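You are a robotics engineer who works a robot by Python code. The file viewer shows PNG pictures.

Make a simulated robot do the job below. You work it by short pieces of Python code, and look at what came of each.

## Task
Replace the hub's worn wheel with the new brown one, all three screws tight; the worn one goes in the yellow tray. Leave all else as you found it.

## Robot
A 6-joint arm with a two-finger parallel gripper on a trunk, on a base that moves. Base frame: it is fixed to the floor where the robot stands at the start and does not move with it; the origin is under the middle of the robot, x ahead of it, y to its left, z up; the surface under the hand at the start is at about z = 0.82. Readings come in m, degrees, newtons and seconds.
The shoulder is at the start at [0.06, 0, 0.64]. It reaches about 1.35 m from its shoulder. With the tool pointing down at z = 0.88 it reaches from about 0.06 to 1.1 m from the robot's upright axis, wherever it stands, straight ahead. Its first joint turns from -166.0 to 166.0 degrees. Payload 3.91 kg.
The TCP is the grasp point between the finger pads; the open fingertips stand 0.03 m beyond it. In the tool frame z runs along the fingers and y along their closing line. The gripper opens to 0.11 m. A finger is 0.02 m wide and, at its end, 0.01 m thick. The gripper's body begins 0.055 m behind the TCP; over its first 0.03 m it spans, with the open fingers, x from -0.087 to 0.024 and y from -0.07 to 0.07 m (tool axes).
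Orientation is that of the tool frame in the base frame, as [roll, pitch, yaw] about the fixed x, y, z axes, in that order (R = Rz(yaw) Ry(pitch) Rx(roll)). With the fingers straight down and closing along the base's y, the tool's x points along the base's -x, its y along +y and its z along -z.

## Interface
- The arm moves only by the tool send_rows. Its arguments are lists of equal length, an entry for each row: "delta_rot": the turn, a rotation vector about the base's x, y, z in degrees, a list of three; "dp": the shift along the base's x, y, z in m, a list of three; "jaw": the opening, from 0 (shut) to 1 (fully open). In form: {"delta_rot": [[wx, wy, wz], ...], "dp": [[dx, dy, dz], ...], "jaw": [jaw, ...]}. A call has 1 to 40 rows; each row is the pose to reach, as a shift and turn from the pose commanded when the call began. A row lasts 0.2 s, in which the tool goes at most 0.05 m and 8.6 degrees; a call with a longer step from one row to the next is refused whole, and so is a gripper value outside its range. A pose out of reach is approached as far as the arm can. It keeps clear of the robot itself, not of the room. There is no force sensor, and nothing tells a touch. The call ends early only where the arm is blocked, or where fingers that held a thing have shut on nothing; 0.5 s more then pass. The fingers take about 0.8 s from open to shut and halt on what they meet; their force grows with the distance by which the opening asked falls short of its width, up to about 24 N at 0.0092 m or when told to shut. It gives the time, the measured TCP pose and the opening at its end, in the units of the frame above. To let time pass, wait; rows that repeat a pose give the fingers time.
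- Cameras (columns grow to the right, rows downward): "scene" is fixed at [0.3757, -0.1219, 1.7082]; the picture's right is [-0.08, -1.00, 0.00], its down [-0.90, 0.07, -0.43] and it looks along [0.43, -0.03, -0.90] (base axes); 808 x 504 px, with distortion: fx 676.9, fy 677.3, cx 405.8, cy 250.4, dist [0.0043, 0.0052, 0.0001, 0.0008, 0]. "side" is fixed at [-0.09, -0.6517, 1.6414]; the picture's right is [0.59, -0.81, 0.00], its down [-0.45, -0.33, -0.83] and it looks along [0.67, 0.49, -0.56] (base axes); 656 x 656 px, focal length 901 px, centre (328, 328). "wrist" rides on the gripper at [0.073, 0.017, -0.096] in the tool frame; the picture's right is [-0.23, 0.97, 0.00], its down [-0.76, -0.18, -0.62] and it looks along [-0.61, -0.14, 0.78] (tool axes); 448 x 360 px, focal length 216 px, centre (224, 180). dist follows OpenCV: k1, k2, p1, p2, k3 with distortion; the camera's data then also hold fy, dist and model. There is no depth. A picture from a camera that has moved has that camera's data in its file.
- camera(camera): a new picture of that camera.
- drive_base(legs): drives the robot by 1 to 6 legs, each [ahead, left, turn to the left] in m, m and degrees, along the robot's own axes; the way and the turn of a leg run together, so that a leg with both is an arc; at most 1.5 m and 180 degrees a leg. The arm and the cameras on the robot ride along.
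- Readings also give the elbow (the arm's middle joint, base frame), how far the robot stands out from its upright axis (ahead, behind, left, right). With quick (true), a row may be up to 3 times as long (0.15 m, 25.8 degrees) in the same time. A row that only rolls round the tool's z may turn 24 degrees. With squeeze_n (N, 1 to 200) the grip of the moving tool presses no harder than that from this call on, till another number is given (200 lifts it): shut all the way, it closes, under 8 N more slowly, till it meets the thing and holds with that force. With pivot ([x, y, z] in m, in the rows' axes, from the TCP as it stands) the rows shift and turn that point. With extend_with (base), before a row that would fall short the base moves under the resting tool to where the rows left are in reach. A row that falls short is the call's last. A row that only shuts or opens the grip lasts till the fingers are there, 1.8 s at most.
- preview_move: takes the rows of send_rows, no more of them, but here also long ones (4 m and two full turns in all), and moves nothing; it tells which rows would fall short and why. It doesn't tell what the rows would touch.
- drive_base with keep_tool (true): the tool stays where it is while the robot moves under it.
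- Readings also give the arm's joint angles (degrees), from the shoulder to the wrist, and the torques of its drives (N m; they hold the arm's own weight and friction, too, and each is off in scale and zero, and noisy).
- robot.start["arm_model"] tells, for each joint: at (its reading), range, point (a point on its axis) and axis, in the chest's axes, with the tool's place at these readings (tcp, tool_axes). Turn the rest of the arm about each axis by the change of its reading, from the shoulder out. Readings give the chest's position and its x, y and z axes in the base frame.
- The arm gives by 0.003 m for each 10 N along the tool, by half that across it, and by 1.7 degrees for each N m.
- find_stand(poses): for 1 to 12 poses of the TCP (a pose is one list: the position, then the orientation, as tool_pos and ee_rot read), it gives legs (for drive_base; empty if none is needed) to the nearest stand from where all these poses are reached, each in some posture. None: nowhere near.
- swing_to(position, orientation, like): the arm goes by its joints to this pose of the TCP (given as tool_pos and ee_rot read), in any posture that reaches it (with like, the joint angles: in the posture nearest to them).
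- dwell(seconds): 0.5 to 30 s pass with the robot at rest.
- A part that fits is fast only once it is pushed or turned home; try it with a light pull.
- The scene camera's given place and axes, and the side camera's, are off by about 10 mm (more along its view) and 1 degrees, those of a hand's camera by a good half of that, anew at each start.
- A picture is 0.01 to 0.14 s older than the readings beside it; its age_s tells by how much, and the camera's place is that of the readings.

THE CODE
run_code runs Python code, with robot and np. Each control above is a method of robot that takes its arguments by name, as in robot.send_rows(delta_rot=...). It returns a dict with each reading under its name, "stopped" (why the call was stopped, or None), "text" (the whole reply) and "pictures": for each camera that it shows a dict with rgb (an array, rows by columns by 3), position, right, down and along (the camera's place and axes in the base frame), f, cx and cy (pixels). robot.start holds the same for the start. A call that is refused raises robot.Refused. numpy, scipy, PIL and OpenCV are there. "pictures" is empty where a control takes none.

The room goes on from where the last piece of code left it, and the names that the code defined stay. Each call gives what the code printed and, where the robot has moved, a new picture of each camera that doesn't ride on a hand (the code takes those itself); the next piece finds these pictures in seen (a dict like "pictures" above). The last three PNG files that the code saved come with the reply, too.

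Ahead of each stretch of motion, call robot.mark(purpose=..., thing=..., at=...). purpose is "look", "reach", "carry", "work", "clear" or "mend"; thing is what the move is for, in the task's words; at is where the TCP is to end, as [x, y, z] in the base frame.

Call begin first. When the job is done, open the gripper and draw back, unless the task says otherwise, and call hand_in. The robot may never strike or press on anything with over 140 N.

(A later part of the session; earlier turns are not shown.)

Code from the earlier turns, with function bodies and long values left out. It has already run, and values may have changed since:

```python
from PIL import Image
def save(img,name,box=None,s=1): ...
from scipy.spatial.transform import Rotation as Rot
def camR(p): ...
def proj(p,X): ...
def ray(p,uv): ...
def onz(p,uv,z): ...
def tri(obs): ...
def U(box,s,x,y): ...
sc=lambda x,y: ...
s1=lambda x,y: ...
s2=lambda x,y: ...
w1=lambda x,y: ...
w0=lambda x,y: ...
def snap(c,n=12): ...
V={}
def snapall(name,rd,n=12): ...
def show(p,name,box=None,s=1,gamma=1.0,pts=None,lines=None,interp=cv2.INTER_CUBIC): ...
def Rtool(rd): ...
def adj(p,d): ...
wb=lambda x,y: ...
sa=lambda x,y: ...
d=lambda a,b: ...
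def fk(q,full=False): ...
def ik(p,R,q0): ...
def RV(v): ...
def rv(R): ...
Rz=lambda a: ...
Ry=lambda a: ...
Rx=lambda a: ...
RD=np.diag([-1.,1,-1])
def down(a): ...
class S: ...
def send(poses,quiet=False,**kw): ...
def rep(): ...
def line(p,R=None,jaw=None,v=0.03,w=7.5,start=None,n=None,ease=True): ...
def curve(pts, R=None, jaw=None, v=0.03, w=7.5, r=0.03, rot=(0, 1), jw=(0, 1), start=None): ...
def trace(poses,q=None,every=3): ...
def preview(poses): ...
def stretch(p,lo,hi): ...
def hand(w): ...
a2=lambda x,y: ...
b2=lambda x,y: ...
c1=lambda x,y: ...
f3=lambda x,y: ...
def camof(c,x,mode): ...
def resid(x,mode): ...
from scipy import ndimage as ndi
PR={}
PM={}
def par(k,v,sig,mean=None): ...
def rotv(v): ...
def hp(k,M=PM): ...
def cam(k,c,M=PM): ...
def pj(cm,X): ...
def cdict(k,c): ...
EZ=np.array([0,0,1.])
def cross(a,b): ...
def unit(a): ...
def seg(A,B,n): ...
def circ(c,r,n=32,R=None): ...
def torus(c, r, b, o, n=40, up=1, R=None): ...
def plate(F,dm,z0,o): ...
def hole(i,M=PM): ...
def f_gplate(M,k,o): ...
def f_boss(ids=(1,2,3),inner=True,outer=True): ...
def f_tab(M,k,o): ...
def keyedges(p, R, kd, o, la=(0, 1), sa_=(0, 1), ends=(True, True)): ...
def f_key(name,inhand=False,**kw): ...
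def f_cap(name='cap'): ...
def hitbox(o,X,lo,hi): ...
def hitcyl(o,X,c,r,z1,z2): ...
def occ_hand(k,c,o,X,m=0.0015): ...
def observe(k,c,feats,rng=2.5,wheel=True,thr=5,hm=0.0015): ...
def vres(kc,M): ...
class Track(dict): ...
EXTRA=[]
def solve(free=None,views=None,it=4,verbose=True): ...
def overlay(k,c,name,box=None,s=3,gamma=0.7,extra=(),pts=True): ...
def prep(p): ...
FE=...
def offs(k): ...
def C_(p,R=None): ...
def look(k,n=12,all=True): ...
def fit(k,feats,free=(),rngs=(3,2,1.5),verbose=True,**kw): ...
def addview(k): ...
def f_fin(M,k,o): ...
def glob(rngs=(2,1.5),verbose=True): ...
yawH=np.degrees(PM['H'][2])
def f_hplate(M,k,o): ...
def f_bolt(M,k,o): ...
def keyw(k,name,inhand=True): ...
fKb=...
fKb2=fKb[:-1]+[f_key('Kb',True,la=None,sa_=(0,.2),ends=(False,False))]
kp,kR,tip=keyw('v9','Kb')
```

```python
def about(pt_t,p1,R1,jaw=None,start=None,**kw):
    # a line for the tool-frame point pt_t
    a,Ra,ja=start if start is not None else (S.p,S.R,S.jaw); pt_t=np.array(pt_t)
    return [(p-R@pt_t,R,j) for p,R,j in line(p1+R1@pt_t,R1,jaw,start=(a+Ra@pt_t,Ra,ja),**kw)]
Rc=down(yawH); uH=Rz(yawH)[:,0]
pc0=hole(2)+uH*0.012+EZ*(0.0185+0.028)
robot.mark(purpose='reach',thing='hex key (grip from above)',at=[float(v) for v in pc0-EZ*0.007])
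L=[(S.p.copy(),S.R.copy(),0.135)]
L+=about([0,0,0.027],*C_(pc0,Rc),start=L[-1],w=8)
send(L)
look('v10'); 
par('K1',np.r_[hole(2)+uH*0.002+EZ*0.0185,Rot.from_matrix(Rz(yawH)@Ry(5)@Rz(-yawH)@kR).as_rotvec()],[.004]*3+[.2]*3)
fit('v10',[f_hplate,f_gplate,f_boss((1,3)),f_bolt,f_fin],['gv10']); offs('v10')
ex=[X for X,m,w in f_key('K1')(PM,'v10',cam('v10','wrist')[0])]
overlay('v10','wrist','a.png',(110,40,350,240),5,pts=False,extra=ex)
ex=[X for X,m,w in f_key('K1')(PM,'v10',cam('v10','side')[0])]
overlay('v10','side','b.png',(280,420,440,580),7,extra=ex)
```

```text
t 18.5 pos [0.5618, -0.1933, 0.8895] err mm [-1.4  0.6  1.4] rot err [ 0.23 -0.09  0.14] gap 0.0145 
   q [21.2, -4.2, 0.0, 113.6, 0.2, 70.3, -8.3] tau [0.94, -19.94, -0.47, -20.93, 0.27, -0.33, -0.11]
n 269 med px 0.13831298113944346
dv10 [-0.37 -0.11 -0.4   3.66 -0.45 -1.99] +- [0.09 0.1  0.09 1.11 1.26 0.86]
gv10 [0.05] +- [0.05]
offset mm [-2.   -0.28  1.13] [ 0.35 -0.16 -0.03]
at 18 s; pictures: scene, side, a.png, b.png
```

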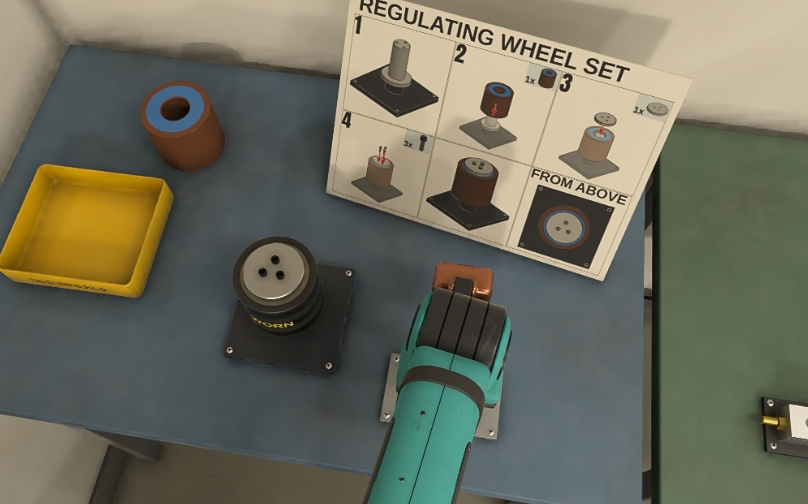

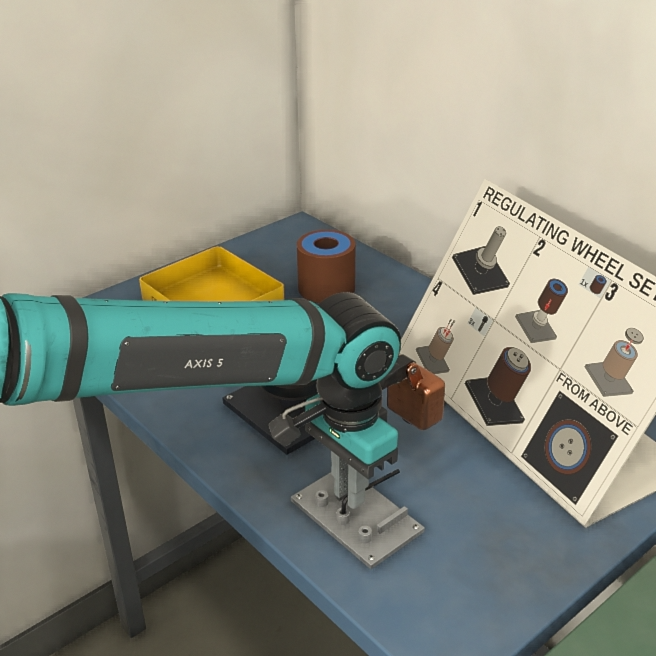

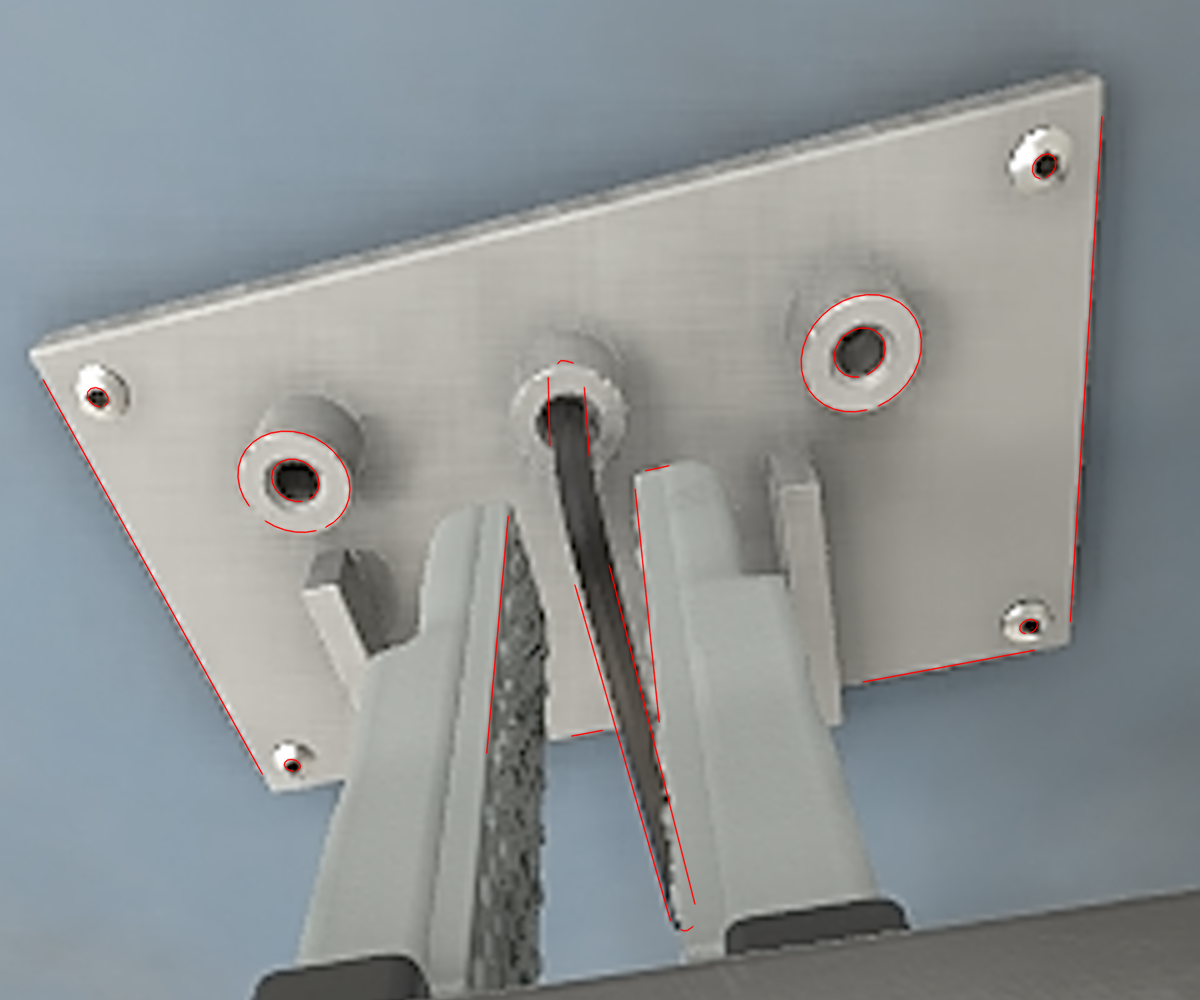

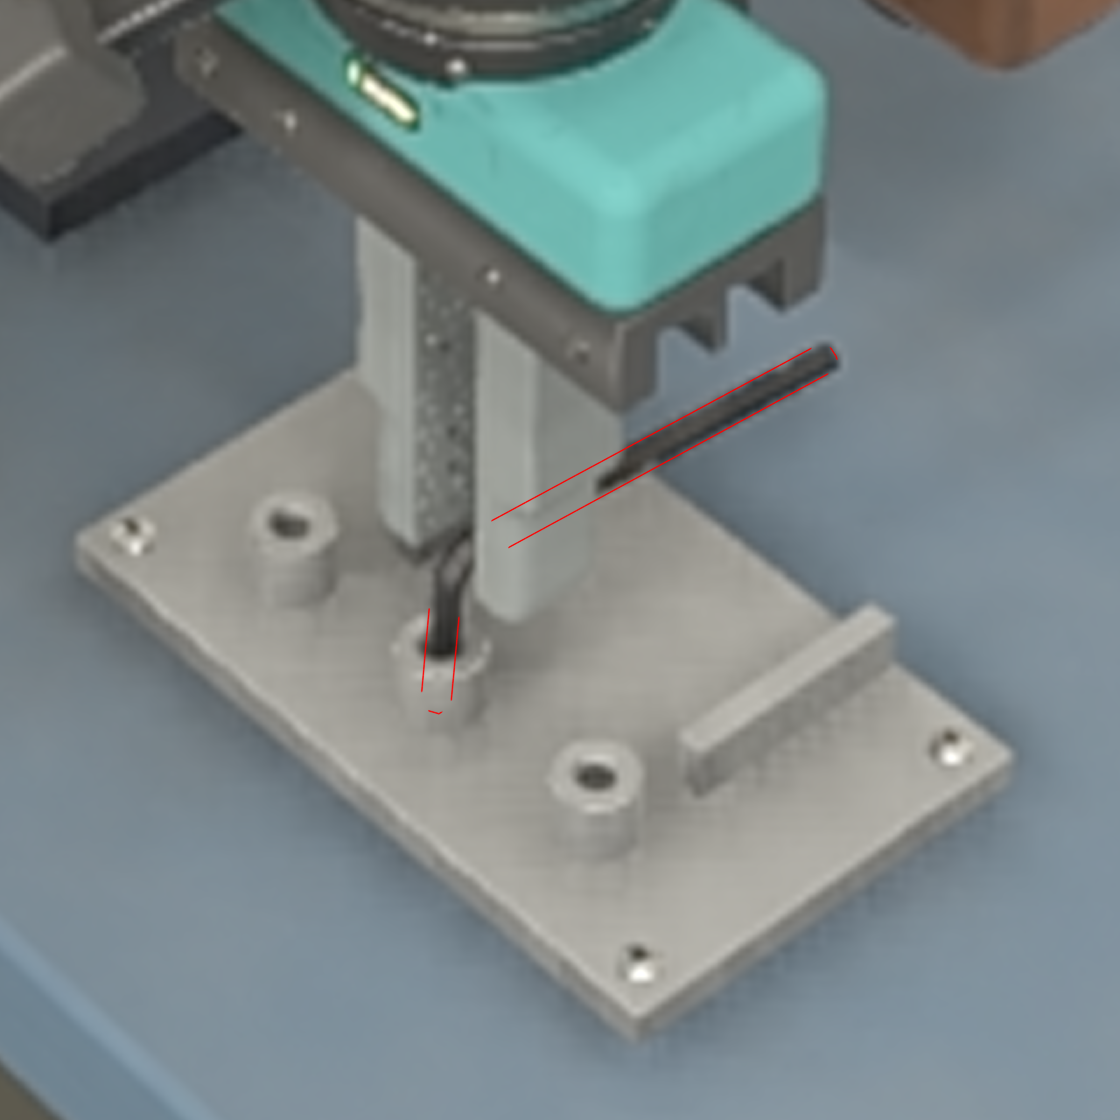

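```python
def bendedges(p,R,kd,o,iv=(0,1),n=14):
    Ll,Ls,af,br=kd; rc=af/np.sqrt(3); ol=R.T@(o-p); t=np.linspace(iv[0],iv[1],n)*np.pi/2
    rad=-np.stack([np.sin(t),np.cos(t),0*t],1); c=np.array([br,br,0])+br*rad; T=cross(EZ,rad); nn=unit(cross(T,ol-c)); a=np.arange(6)*np.pi/3
    Vx=rc*(np.cos(a)[None,:,None]*rad[:,None]+np.sin(a)[None,:,None]*EZ); h=(Vx*nn[:,None]).sum(2).max(1)
    return [(p+(c+s*nn*h[:,None])@R.T,None,1) for s in (1,-1)]
def f_bend(name,inhand=False,**kw):
    def f(M,k,o):
        p,R=M[name][:3],rotv(M[name][3:])
        if inhand: a,B=hp(k,M); p,R=a+B@p,B@R
        return bendedges(p,R,M['kd'],o,**kw)
    return f
PR['kd'][1][3]=0.002
FE['v2','wrist'].append(f_bend('K0')); FE['v3','wrist'].append(f_bend('K0')); FE['v5','wrist'].append(f_bend('Kb',True))
FE['v10','wrist']+= [f_key('K1',sa_=None),f_bend('K1')]
FE['v10','side']=[f_boss((1,3),outer=False),f_key('K1',sa_=(0,.2),la=(.5,1),ends=(True,False)),f_bend('K1',iv=(0,.6))]
def inhole(name,i):
    def e(M):
        p,R=M[name][:3],rotv(M[name][3:]); h=hole(i,M); q=p+R[:,0]*((h[2]-0.0076-p[2])/R[2,0]); return (q-h)[:2]/0.0002
    return e
EXTRA.append(inhole('K1',2))
glob((2,1.5),verbose=['wrist','side','scene','K1','kd','boss','H','z0','Kb','dv10','fin'])
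kp,kR,tip=keyw('v10','K1',False); print((tip-hole(2))*1000,(kp-hole(2))*1000,'\n',Rz(-yawH)@kR)
overlay('v10','side','b.png',(310,455,410,535),12)
```

```text
n 3958 med px 0.09550206312528745
scene [  7.57   4.44   3.25  -8.33   1.68 -10.42] +- [2.42 2.71 1.   3.1  2.72 1.22]
side [-2.81 -4.83 -2.02  1.24 -3.1  12.44] +- [2.13 2.65 2.02 2.06 1.72 1.62]
wrist [-2.2   0.26  4.06  6.   -1.68  2.19] +- [0.08 0.19 0.44 0.81 0.63 0.61]
z0 [820.03] +- [0.37]
H [ 572.45 -196.5  -229.15] +- [0.32 0.21 0.92]
boss [-22.08   0.05  39.99  22.16   7.87   3.33   1.34] +- [0.1  0.07 0.04 0.27 0.03 0.02 0.07]
fin [ 9.8  29.94  0.64] +- [0.05 0.31 0.19]
kd [92.05 32.92  4.76  8.25] +- [0.24 0.25 0.03 0.23]
Kb [   22.98     0.29    25.38  1927.47 -1918.05   514.62] +- [ 0.3   0.12  0.46 11.06  5.02  9.05]
dv10 [-0.22  0.08 -0.36  3.31 -0.5  -1.97] +- [0.17 0.28 0.2  1.23 1.31 1.  ]
K1 [  553.8   -191.48   860.76  1320.57  1153.61 -1466.25] +- [ 0.44  0.22  0.64  8.23 10.69  8.53]
[ -0.5431  -0.0986 -14.1722] [ 2.8467 -0.044  18.5741] 
 [[-0.0999  0.995  -0.0044]
 [-0.0251 -0.0069 -0.9997]
 [-0.9947 -0.0997  0.0257]]
at 18 s; pictures: b.png
```

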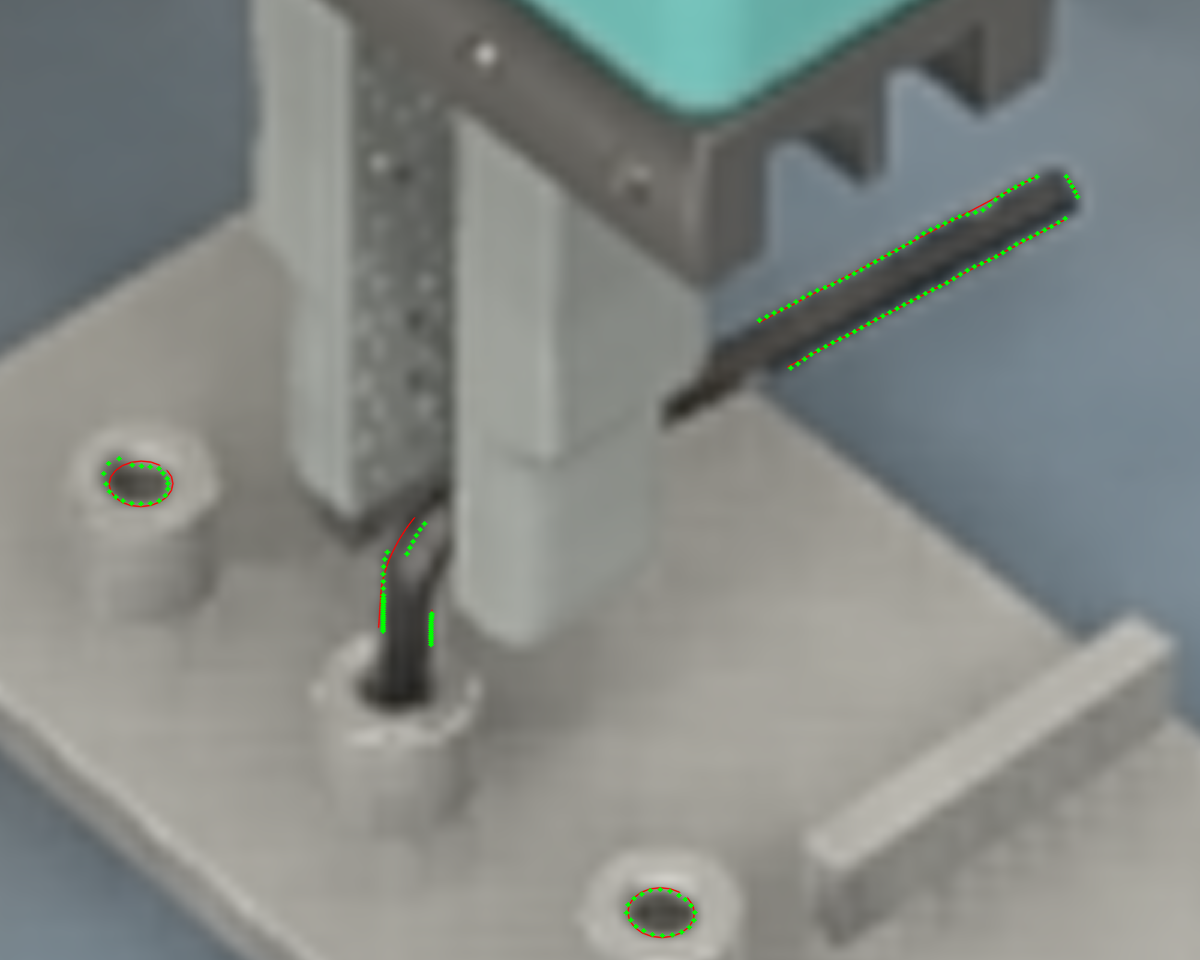

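```python
offs('v10')
Rg=Rz(yawH-0.3)@Ry(5.7)@Rx(-0.7)@RD
RKc=np.array([[0,-1,0],[0,0,-1],[1,0,0.]])
print(Rg.T@kR)
pg=kp-Rg@np.array([0.0085,0,0.016])
L=about([0,0,0.027],*C_(pg,Rg),v=0.004); L+=[(L[-1][0],L[-1][1],0.0)]
send(L)
look('v11')
par('Kc',np.r_[0.0085,0,0.016,Rot.from_matrix(RKc).as_rotvec()],[.002,.0003,.002,.1,.1,.1])
def flatgrip(name):
    def e(M): return rotv(M[name][3:])[1,:2]/0.004
    return e
EXTRA.append(flatgrip('Kc'))
fit('v11',{'wrist':[f_hplate,f_gplate,f_boss((1,3)),f_bolt,f_fin,f_key('Kc',True,la=None,sa_=(0,.3),ends=(False,False))],'side':[f_key('Kc',True,sa_=(0.15,.35),la=(.55,1),ends=(True,False))]},['gv11','Kc']); offs('v11')
kp,kR,tip=keyw('v11','Kc'); print((tip-hole(2))*1000,(kp-hole(2))*1000,'\n',rotv(PM['Kc'][3:]))
def kx(k,c,name,ih=True): o=cam(k,c)[0]; return [X for X,m,w in f_key(name,ih)(PM,k,o)+f_bend(name,ih)(PM,k,o)]
overlay('v11','wrist','a.png',(170,90,290,200),9,pts=False,extra=kx('v11','wrist','Kc'))
overlay('v11','side','b.png',(310,455,410,535),12)
```

```text
offset mm [-1.84 -0.09  1.17] [ 0.33 -0.17 -0.03]
[[ 0.0005 -1.      0.0017]
 [-0.0134 -0.0017 -0.9999]
 [ 0.9999  0.0004 -0.0134]]
t 20.3 pos [0.5635, -0.1937, 0.8751] err mm [-2.  -0.2  0.4] rot err [0.08 0.1  0.2 ] gap 0.0046 
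   q [20.3, -1.7, 0.0, 112.7, -1.9, 74.5, -6.5] tau [-0.89, -21.24, -0.31, -21.82, 0.32, -0.67, -0.01]
n 306 med px 0.09222782514052787
dv11 [-0.23  0.59  0.87 -0.39 -0.02 -1.27] +- [0.07 0.08 0.08 1.06 1.24 0.81]
gv11 [0.02] +- [0.05]
Kc [    8.5      0.03    15.03  1211.26 -1206.    1206.01] +- [ 2.    0.3   1.09  7.55 11.3  12.66]
offset mm [-2.49  0.08  0.52] [-0.01  0.16  0.12]
[ -1.3775   0.2391 -13.7808] [ 2.222   0.0352 18.9425] 
 [[ 0.0043 -1.      0.    ]
 [-0.     -0.     -1.    ]
 [ 1.      0.0043 -0.    ]]
at 20 s; pictures: scene, side, a.png, b.png
```

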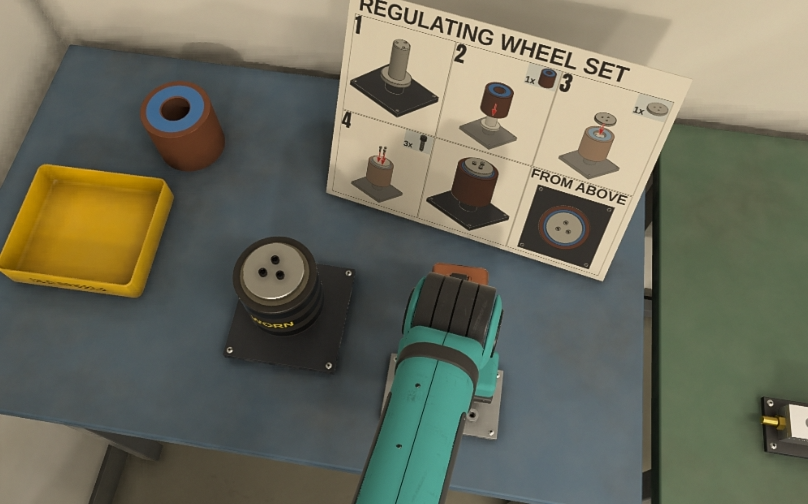

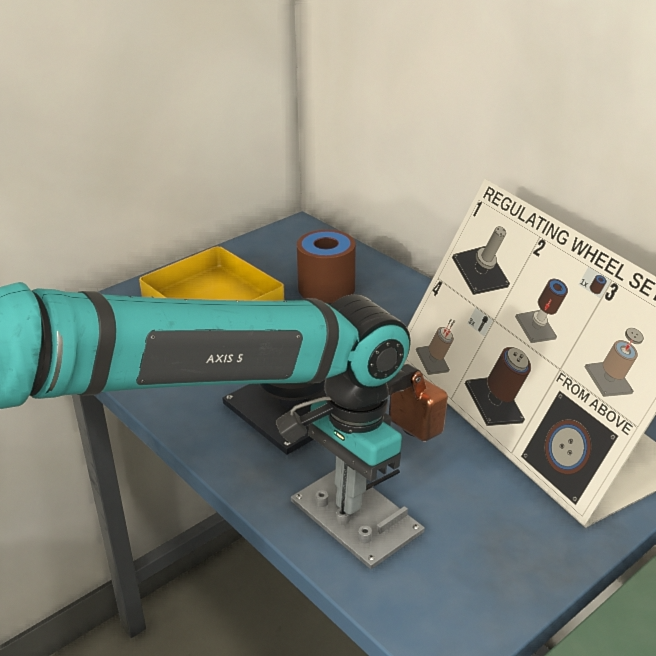

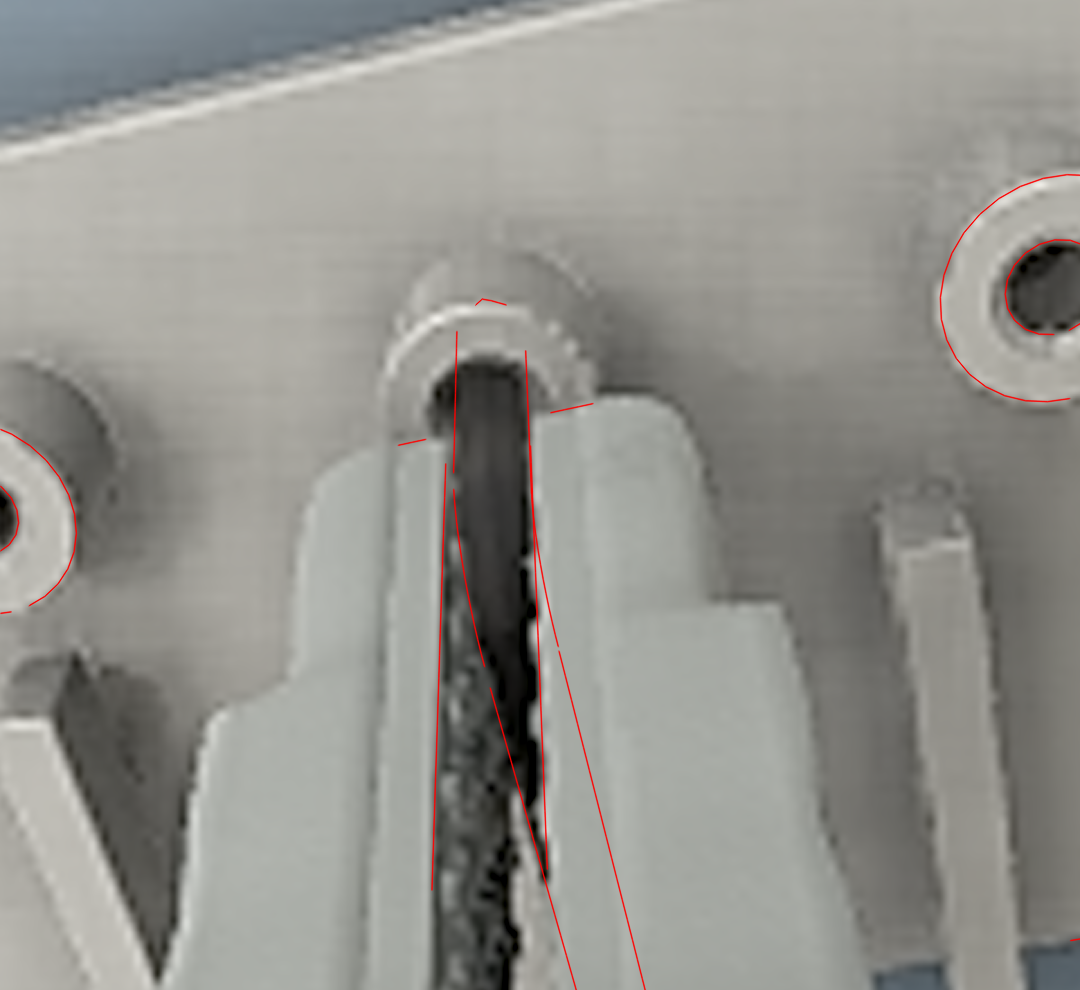

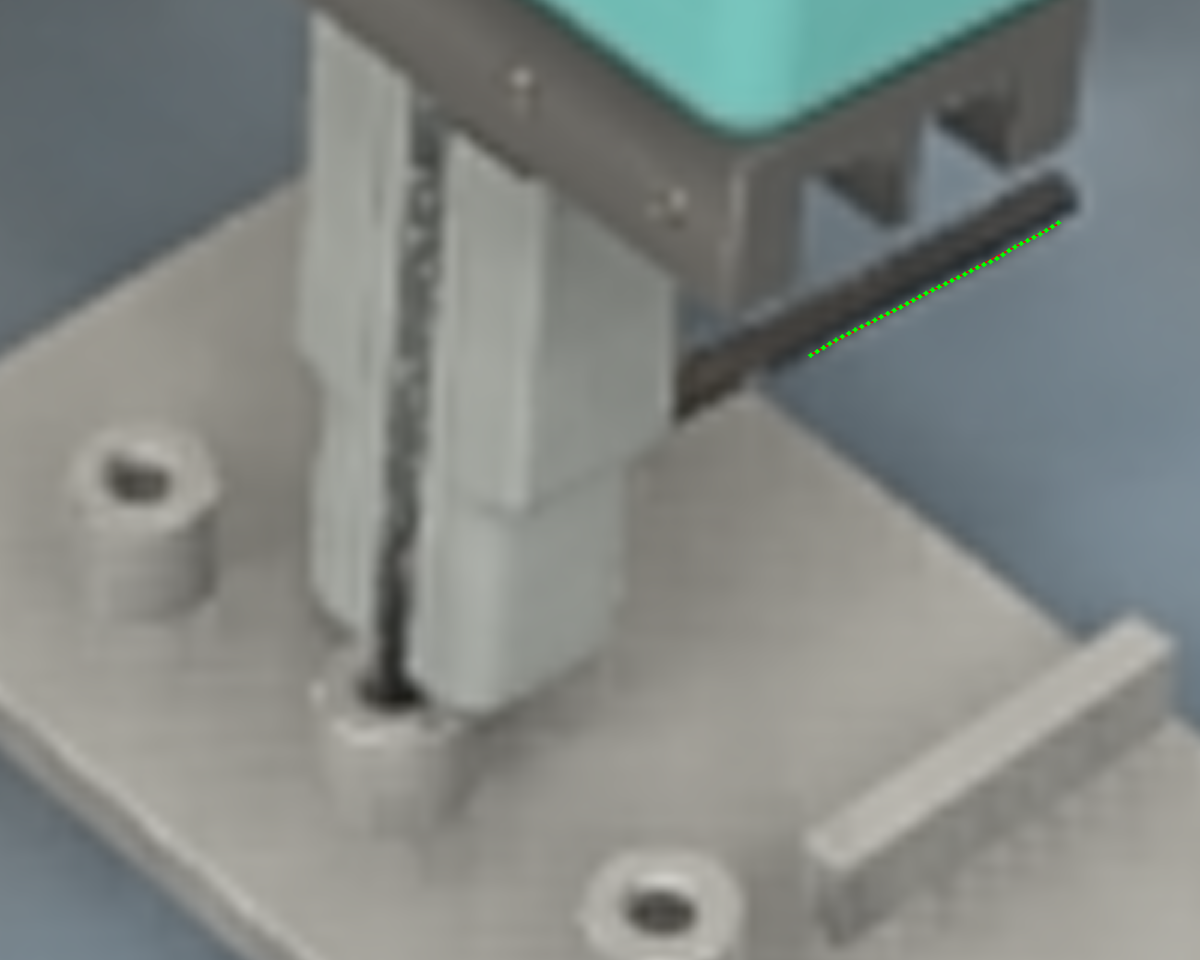

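```python
def tie(kin,kw,view):
    def e(M):
        a,B=hp(view,M); p=B.T@(M[kw][:3]-a); R=B.T@rotv(M[kw][3:]); return np.r_[(p-M[kin][:3])[[0,2]]/0.0003,(R[0,0]-rotv(M[kin][3:])[0,0])/0.005]
    return e
EXTRA.append(tie('Kc','K1','v11'))
solve(['Kc'],[('v11','side'),('v11','wrist')])
def tipt(name='Kc'): return PM[name][:3]+rotv(PM[name][3:])[:,0]*PM['kd'][1]
hubc=PM['cap'][:3].copy()
Rl=down(-120)
pl=hubc+EZ*0.016-Rl[:,0]*0.045-Rl@tipt()
# upright about the middle of the socket while rising
ph,Rh=hp('v11'); mid=tipt()-[0,0,0.0065]
pu=hole(2)+EZ*(-0.0076+0.004)-down(yawH)@mid
L=about(mid,*C_(pu,down(yawH)),n=2)
L+=line(L[-1][0]+EZ*0.016,start=L[-1],n=2)
pc_,Rc_=C_(pl,Rl)
L+=curve([L[-1][0]+[0.01,0.01,0.10],pc_+[-0.04,-0.06,0.004],pc_],Rc_,start=L[-1],v=0.025,w=8,r=0.05,rot=(.05,1))
for p,R,j in L:
    t=p+R@tipt(); e=p+R@np.array([-0.084,0,0.015]); print(np.round([np.linalg.norm((t-hubc)[:2]),t[2],np.linalg.norm((e-hubc)[:2]),e[2]],3))
print(preview(L))
```

```text
n 306 med px 0.09652813922309374
Kc [    7.85    -0.02    15.36  1208.78 -1210.51  1211.69] +- [0.3  0.26 0.27 3.94 4.15 5.05]
[0.242 0.829 0.22  0.858]
[0.241 0.832 0.22  0.865]
[0.241 0.84  0.22  0.873]
[0.241 0.848 0.22  0.881]
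[0.24  0.86  0.219 0.893]
[0.236 0.879 0.227 0.913]
[0.232 0.898 0.237 0.932]
[0.227 0.917 0.244 0.95 ]
[0.217 0.934 0.247 0.968]
[0.204 0.949 0.245 0.983]
[0.187 0.96  0.24  0.994]
[0.169 0.969 0.232 1.002]
[0.15  0.976 0.222 1.009]
[0.131 0.981 0.21  1.015]
[0.112 0.986 0.196 1.019]
[0.092 0.988 0.181 1.021]
[0.073 0.987 0.164 1.02 ]
[0.053 0.986 0.145 1.019]
[0.044 0.986 0.136 1.019]
every row is in reach
at 20 s; pictures: scene, side
```

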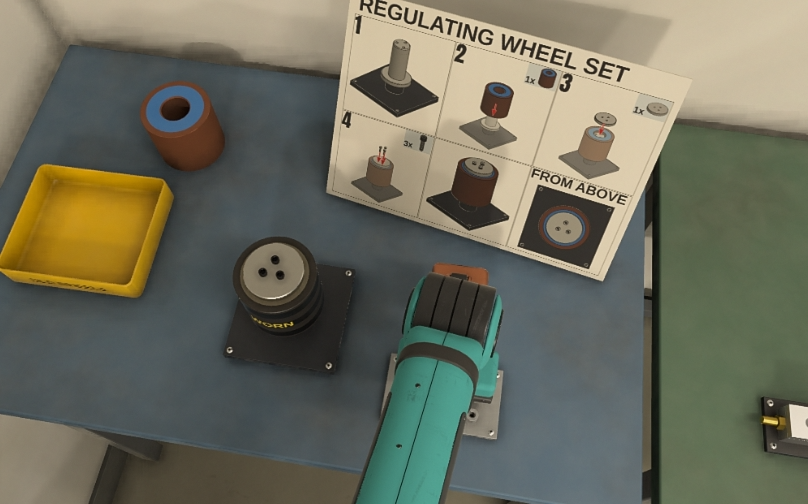

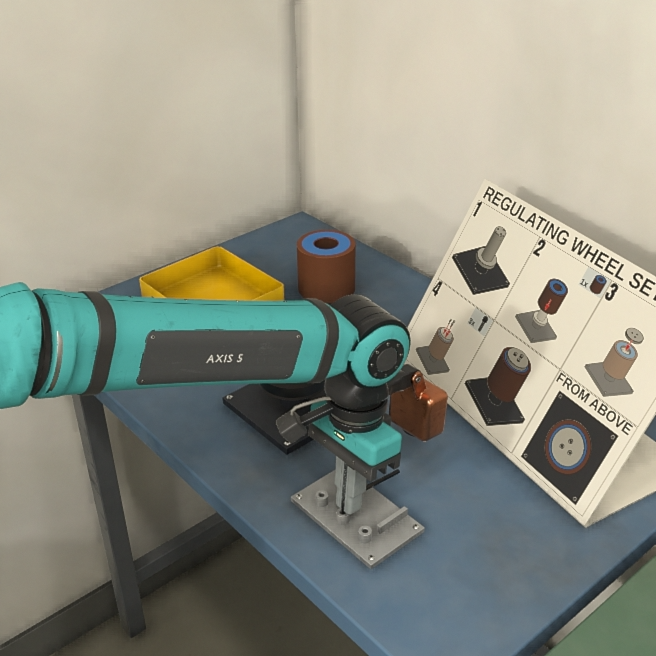

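```python
robot.mark(purpose='carry',thing='hex key to the screws',at=[float(v) for v in pl])
send(L)
look('v12',n=30)
par('sc',[0.012,0.0,0.0049,0.006,0.0005],[.001,.02,.0005,.0005,.0002])
def scr(i,M=PM):
    a=M['G'][2]+M['sc'][1]+i*2*np.pi/3; return M['cap'][:3]+M['sc'][0]*np.array([np.cos(a),np.sin(a),0])
def headedges(c,M,o,R=None):
    r,h,b=M['sc'][2:5]; ez=EZ if R is None else R[:,2]; X,m=torus(c+ez*h,r,b,o,32,1,R); Y,n=torus(c,r,0.0002,o,32,-1,R); return [(X,m,1),(Y,n,1)]
def f_scr(ids=(0,1,2),lift=None):
    def f(M,k,o):
        out=[]
        for i in ids: out+=headedges(scr(i,M)+EZ*(0 if lift is None else M[lift][0]),M,o)
        return out
    return f
fKc=f_key('Kc',True,la=None,sa_=(.4,1),ends=(False,True))
fit('v12',[f_gplate,f_cap(),f_scr(),f_fin],['gv12','sc'],rngs=(4,3,2,1.5)); offs('v12')
overlay('v12','wrist','a.png',(120,0,340,200),6,pts=False,extra=kx('v12','wrist','Kc'))
def rect(k,c0,half=0.008,n=400,lo=0,hi=100,c='wrist',order=3):
    g=np.linspace(half,-half,n); XX,YY=np.meshgrid(g,g,indexing='ij'); X=c0+np.stack([XX.ravel(),YY.ravel(),0*XX.ravel()],1); q=pj(cam(k,c),X)-.5
    im=ndi.map_coordinates(V[k][c]['img'].mean(2),[q[:,1],q[:,0]],order=order,mode='nearest').reshape(n,n)
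    return np.clip((im-lo)*255/(hi-lo),0,255).astype(np.uint8)
Image.fromarray(np.hstack([rect('v12',scr(i)+EZ*0.006) for i in range(3)])).save('b.png')
```

```text
t 25.3 pos [0.6746, -0.0453, 1.0325] err mm [-2.   0.5 -1.3] rot err [ 0.06 -0.11  0.02] gap 0.0046 
   q [4.3, 1.5, 0.0, 92.3, 0.1, 85.7, 115.9] tau [0.62, -26.33, -0.44, -21.68, -0.03, -0.2, -0.1]
n 196 med px 0.11168656888291303
dv12 [ 0.26  0.13  1.16  0.5   0.34 -0.19] +- [0.11 0.09 0.21 1.27 1.19 1.43]
gv12 [0.02] +- [0.05]
sc [11.96  0.26  4.7   6.43  0.44] +- [0.05 3.68 0.04 0.42 0.2 ]
offset mm [-2.26  0.42  0.08] [ 0.09 -0.04 -0.03]
at 25 s; pictures: scene, side, a.png, b.png
```

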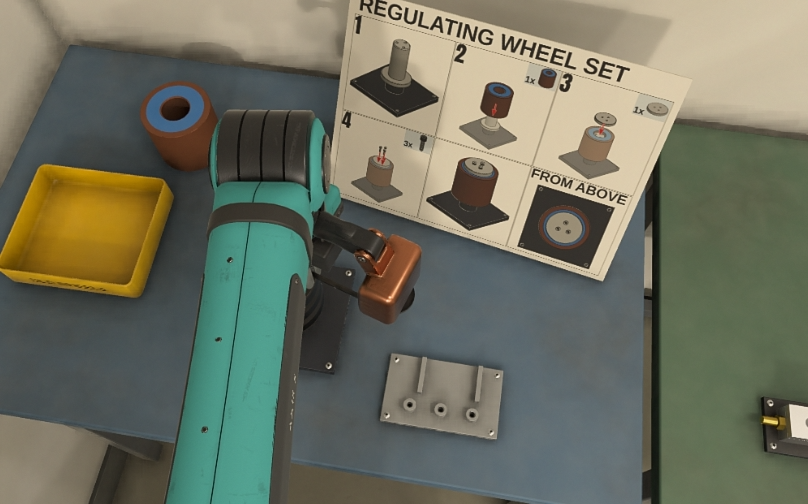

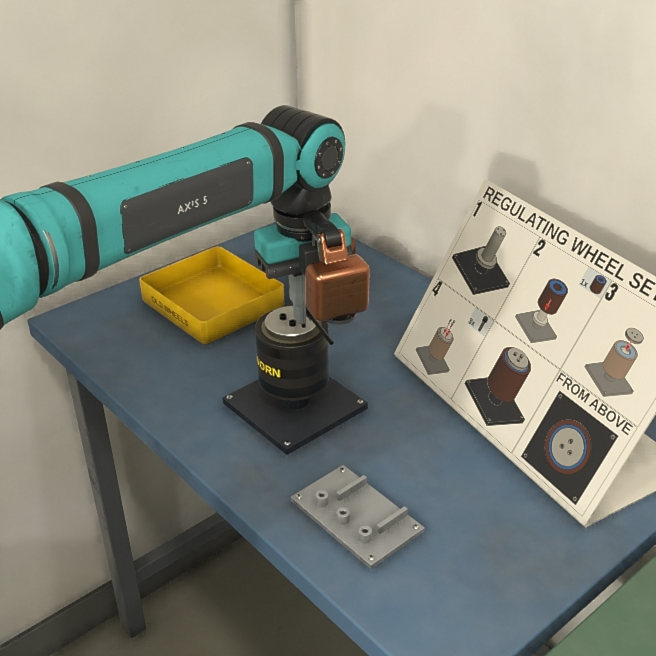

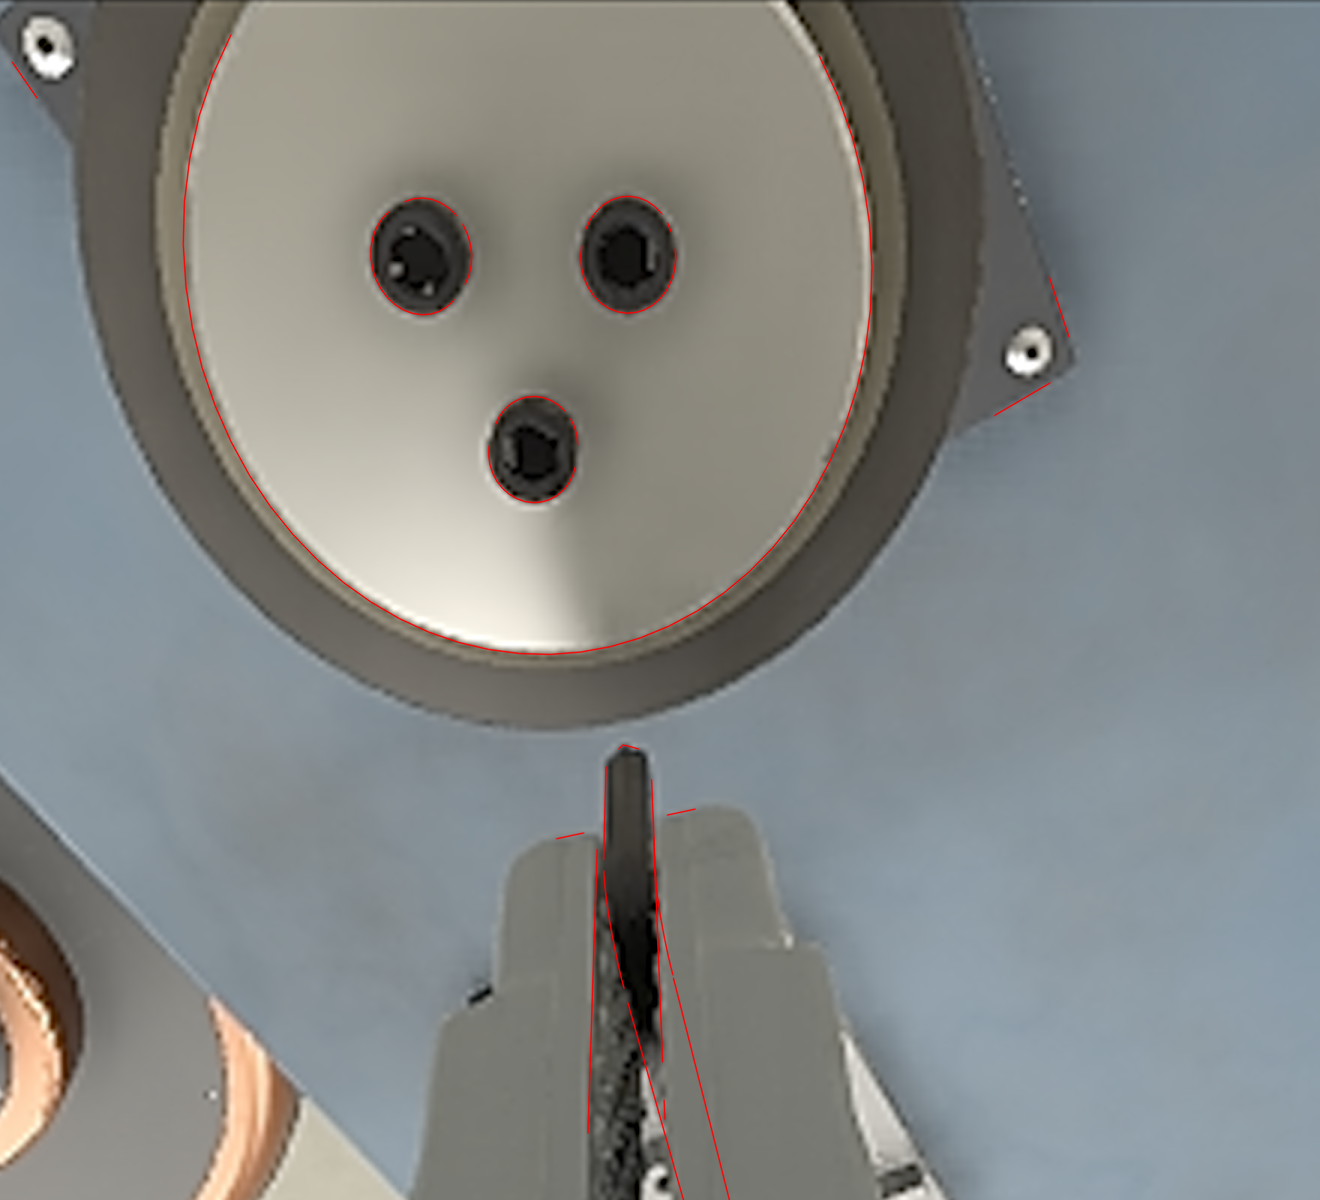

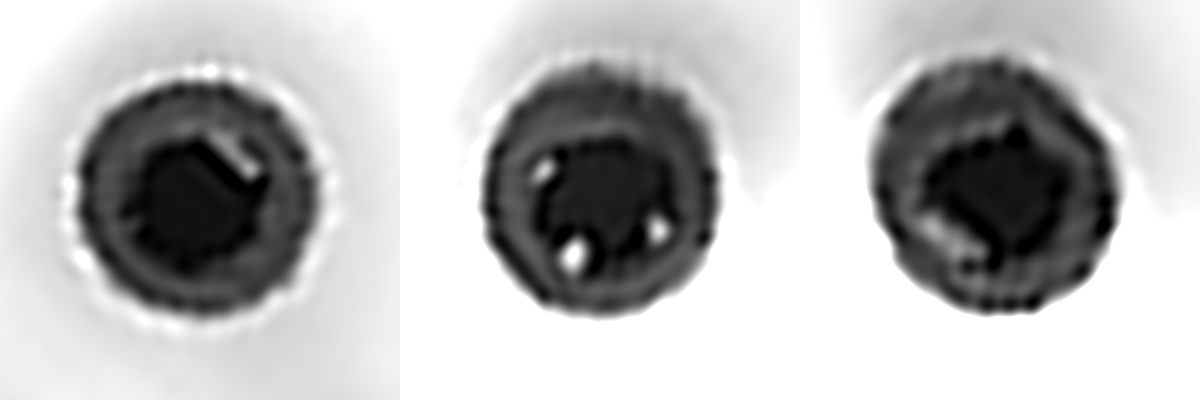

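```python
FE['v0','wrist'].append(f_scr()); FE['v12','wrist'].append(f_key('Kc',True,la=None,sa_=(.4,.95),ends=(False,False)))
FE['v2','scene'].append(f_scr()); FE['v0','side'].append(f_scr())
PR['sc'][1][3]=0.0001; PR['cap'][0][3]=0.036; PR['cap'][1][3]=0.0001
EXTRA.append(lambda M:(M['cap'][:2]-M['G'][:2])/0.0002)
glob((1.5,),verbose=['wrist','cap','G','Kc','sc','z0','dv12','fin','gp'])
def hexang(k,c0,rr=(0.0023,0.0031),clip=35):
    t=np.radians(np.arange(0,360,3)); z=0
    for r in np.linspace(*rr,7):
        q=pj(cam(k,'wrist'),c0+r*np.stack([np.cos(t),np.sin(t),0*t],1))-.5
        v=np.minimum(ndi.map_coordinates(V[k]['wrist']['img'].mean(2),[q[:,1],q[:,0]],order=3),clip); z+=(-v*np.exp(6j*t)).mean()/7
    return round(np.degrees(np.angle(z))/6,1),round(abs(z),2)
for i in range(3): print(scr(i),hexang('v12',scr(i)+EZ*0.006),hexang('v12',scr(i)+EZ*0.006,(.002,.0027),25))
offs('v12')
```

```text
n 4760 med px 0.09956075848623633
wrist [-2.13  0.26  3.56  5.8  -2.19  2.25] +- [0.07 0.18 0.3  0.73 0.58 0.57]
z0 [819.96] +- [0.32]
G [ 700.32   -0.03 -227.67] +- [0.26 0.23 2.07]
gp [74.96 75.03 11.35  0.77] +- [0.09 0.09 0.35 0.34]
fin [ 9.84 29.97  0.69] +- [0.05 0.28 0.17]
cap [700.41  -0.06 970.01  35.92   1.25] +- [0.24 0.21 0.36 0.08 0.28]
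Kc [    8.02     0.02    14.92  1209.35 -1209.69  1210.45] +- [0.41 0.15 0.61 5.15 6.58 7.79]
dv12 [ 0.04 -0.05  0.63 -0.08  0.67 -0.1 ] +- [0.3  0.24 0.3  1.33 1.28 1.45]
sc [12.01 -0.51  4.7   5.87  0.74] +- [0.04 3.64 0.03 0.09 0.18]
[ 0.7121 -0.0028  0.97  ] (np.float64(-12.0), np.float64(0.78)) (np.float64(-13.7), np.float64(0.95))
[0.6969 0.0114 0.97  ] (np.float64(-20.9), np.float64(1.36)) (np.float64(-20.7), np.float64(0.88))
[ 0.6922 -0.0088  0.97  ] (np.float64(-12.7), np.float64(1.68)) (np.float64(-12.7), np.float64(1.03))
offset mm [-2.48  0.23 -0.45] [ 0.06 -0.02 -0.03]
at 25 s; pictures: none, as the robot has not moved
```

```python
HT=0.006
fHub=[f_gplate,f_cap()]
S.n=12
def hublook(i,ids=None,n=6,pic='a.png',top=0.0,name='Kc'):
    S.n+=1; k='v%d'%S.n; look(k,n,all=False)
    ids=[j for j in range(3) if j!=i] if ids is None else ids
    fit(k,fHub+([f_scr(ids)] if len(ids) else []),rngs=(4,2.5,1.5),verbose=False); offs(k)
    p,R=hp(k); e=p+R@tipt(name)-scr(i)-EZ*(HT+top); print(k,'tip-screw top mm',np.round(e*1000,2),'yaw',round(np.degrees(np.arctan2(-R[1,0],-R[0,0])),2))
    if pic: overlay(k,'wrist',pic,(150,50,300,200),7,gamma=.6,pts=False,extra=kx(k,'wrist',name)[3:6])
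    S.k=k; return e
def kpose(i,yaw,h,lat=(0,0),name='Kc'):
    R=down(yaw); return C_(scr(i)+[lat[0],lat[1],HT+h]-R@tipt(name),R)
robot.mark(purpose='work',thing='screw (near right), loosen with the hex key',at=[float(v) for v in kpose(2,-133,-0.003)[0]+S.dp])
pc_,Rc_=kpose(2,-133,0.0015)
send(curve([pc_+EZ*0.006,pc_],Rc_,v=0.012,r=0.01,rot=(0,.8)))
e=hublook(2)
```

```text
t 26.7 pos [0.6865, -0.0133, 1.0255] err mm [-2.7  1.6 -0.3] rot err [ 0.05  0.26 -0.03] gap 0.0046 
   q [1.3, 2.7, 0.0, 91.8, -0.1, 85.5, 131.7] tau [0.26, -28.47, -0.53, -21.55, -0.18, -0.16, -0.04]
offset mm [-2.33  0.39 -0.36] [0.02 0.23 0.  ]
v13 tip-screw top mm [-0.07  0.13  1.57] yaw -132.97
at 27 s; pictures: scene, side, a.png
```

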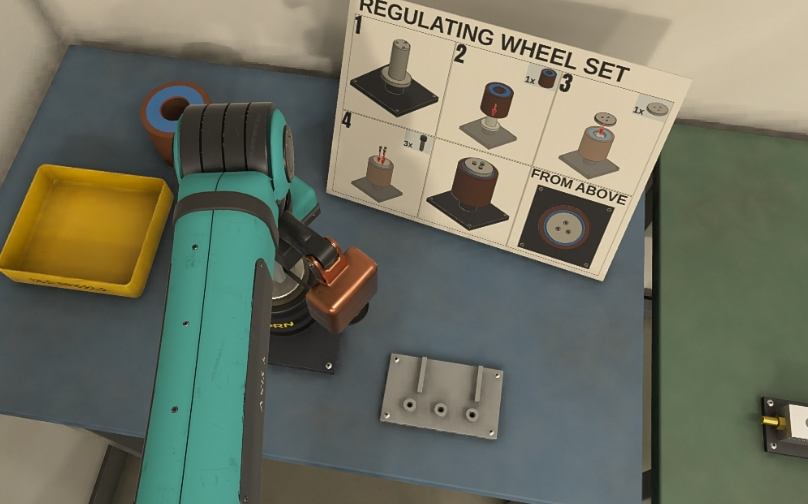

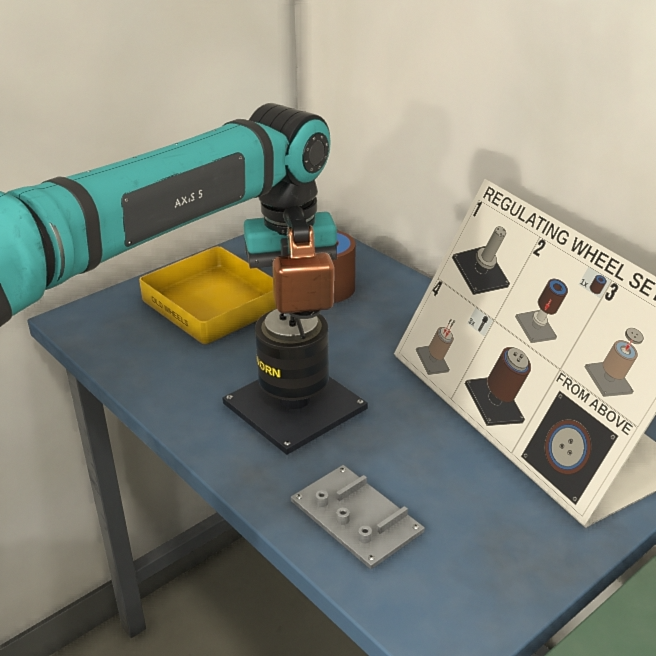

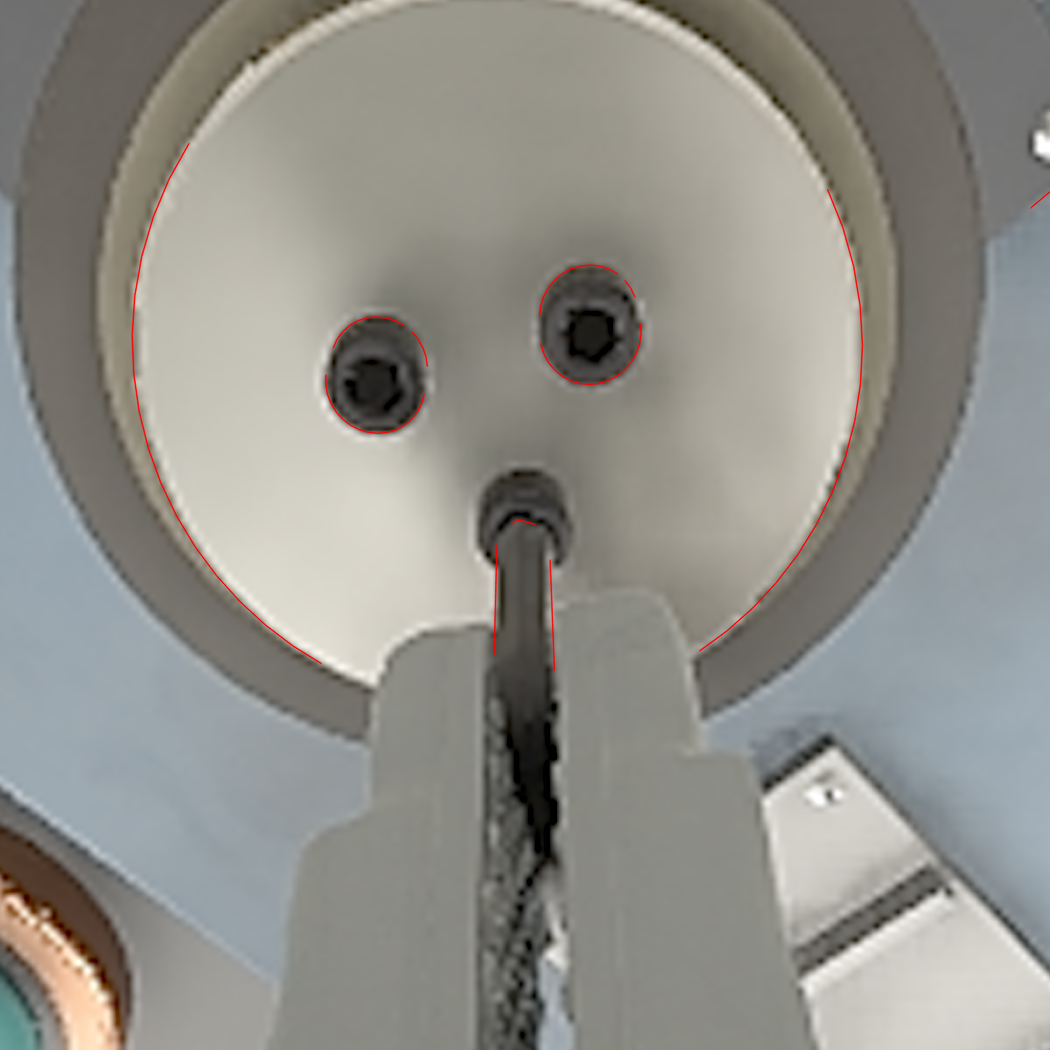

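```python
print([hexang('v13',scr(i)+EZ*0.006,(.002,.0029),28) for i in (0,1)])
send(line(*kpose(2,-133,-0.003),v=0.002))
e=hublook(2)
```

```text
[(np.float64(-9.4), np.float64(1.35)), (np.float64(-9.7), np.float64(1.37))]
t 27.7 pos [0.6856, -0.015, 1.0222] err mm [-3.5  0.1  1. ] rot err [-0.04  0.02  0.1 ] gap 0.0046 
   q [1.4, 2.6, 0.0, 92.3, 0.0, 84.8, 131.6] tau [0.55, -25.58, -0.59, -20.73, -0.38, -0.08, 0.04]
offset mm [-2.47  0.11  1.1 ] [-0.02  0.08  0.05]
v14 tip-screw top mm [-0.01 -0.31 -1.53] yaw -132.95
at 28 s; pictures: scene, side, a.png
```

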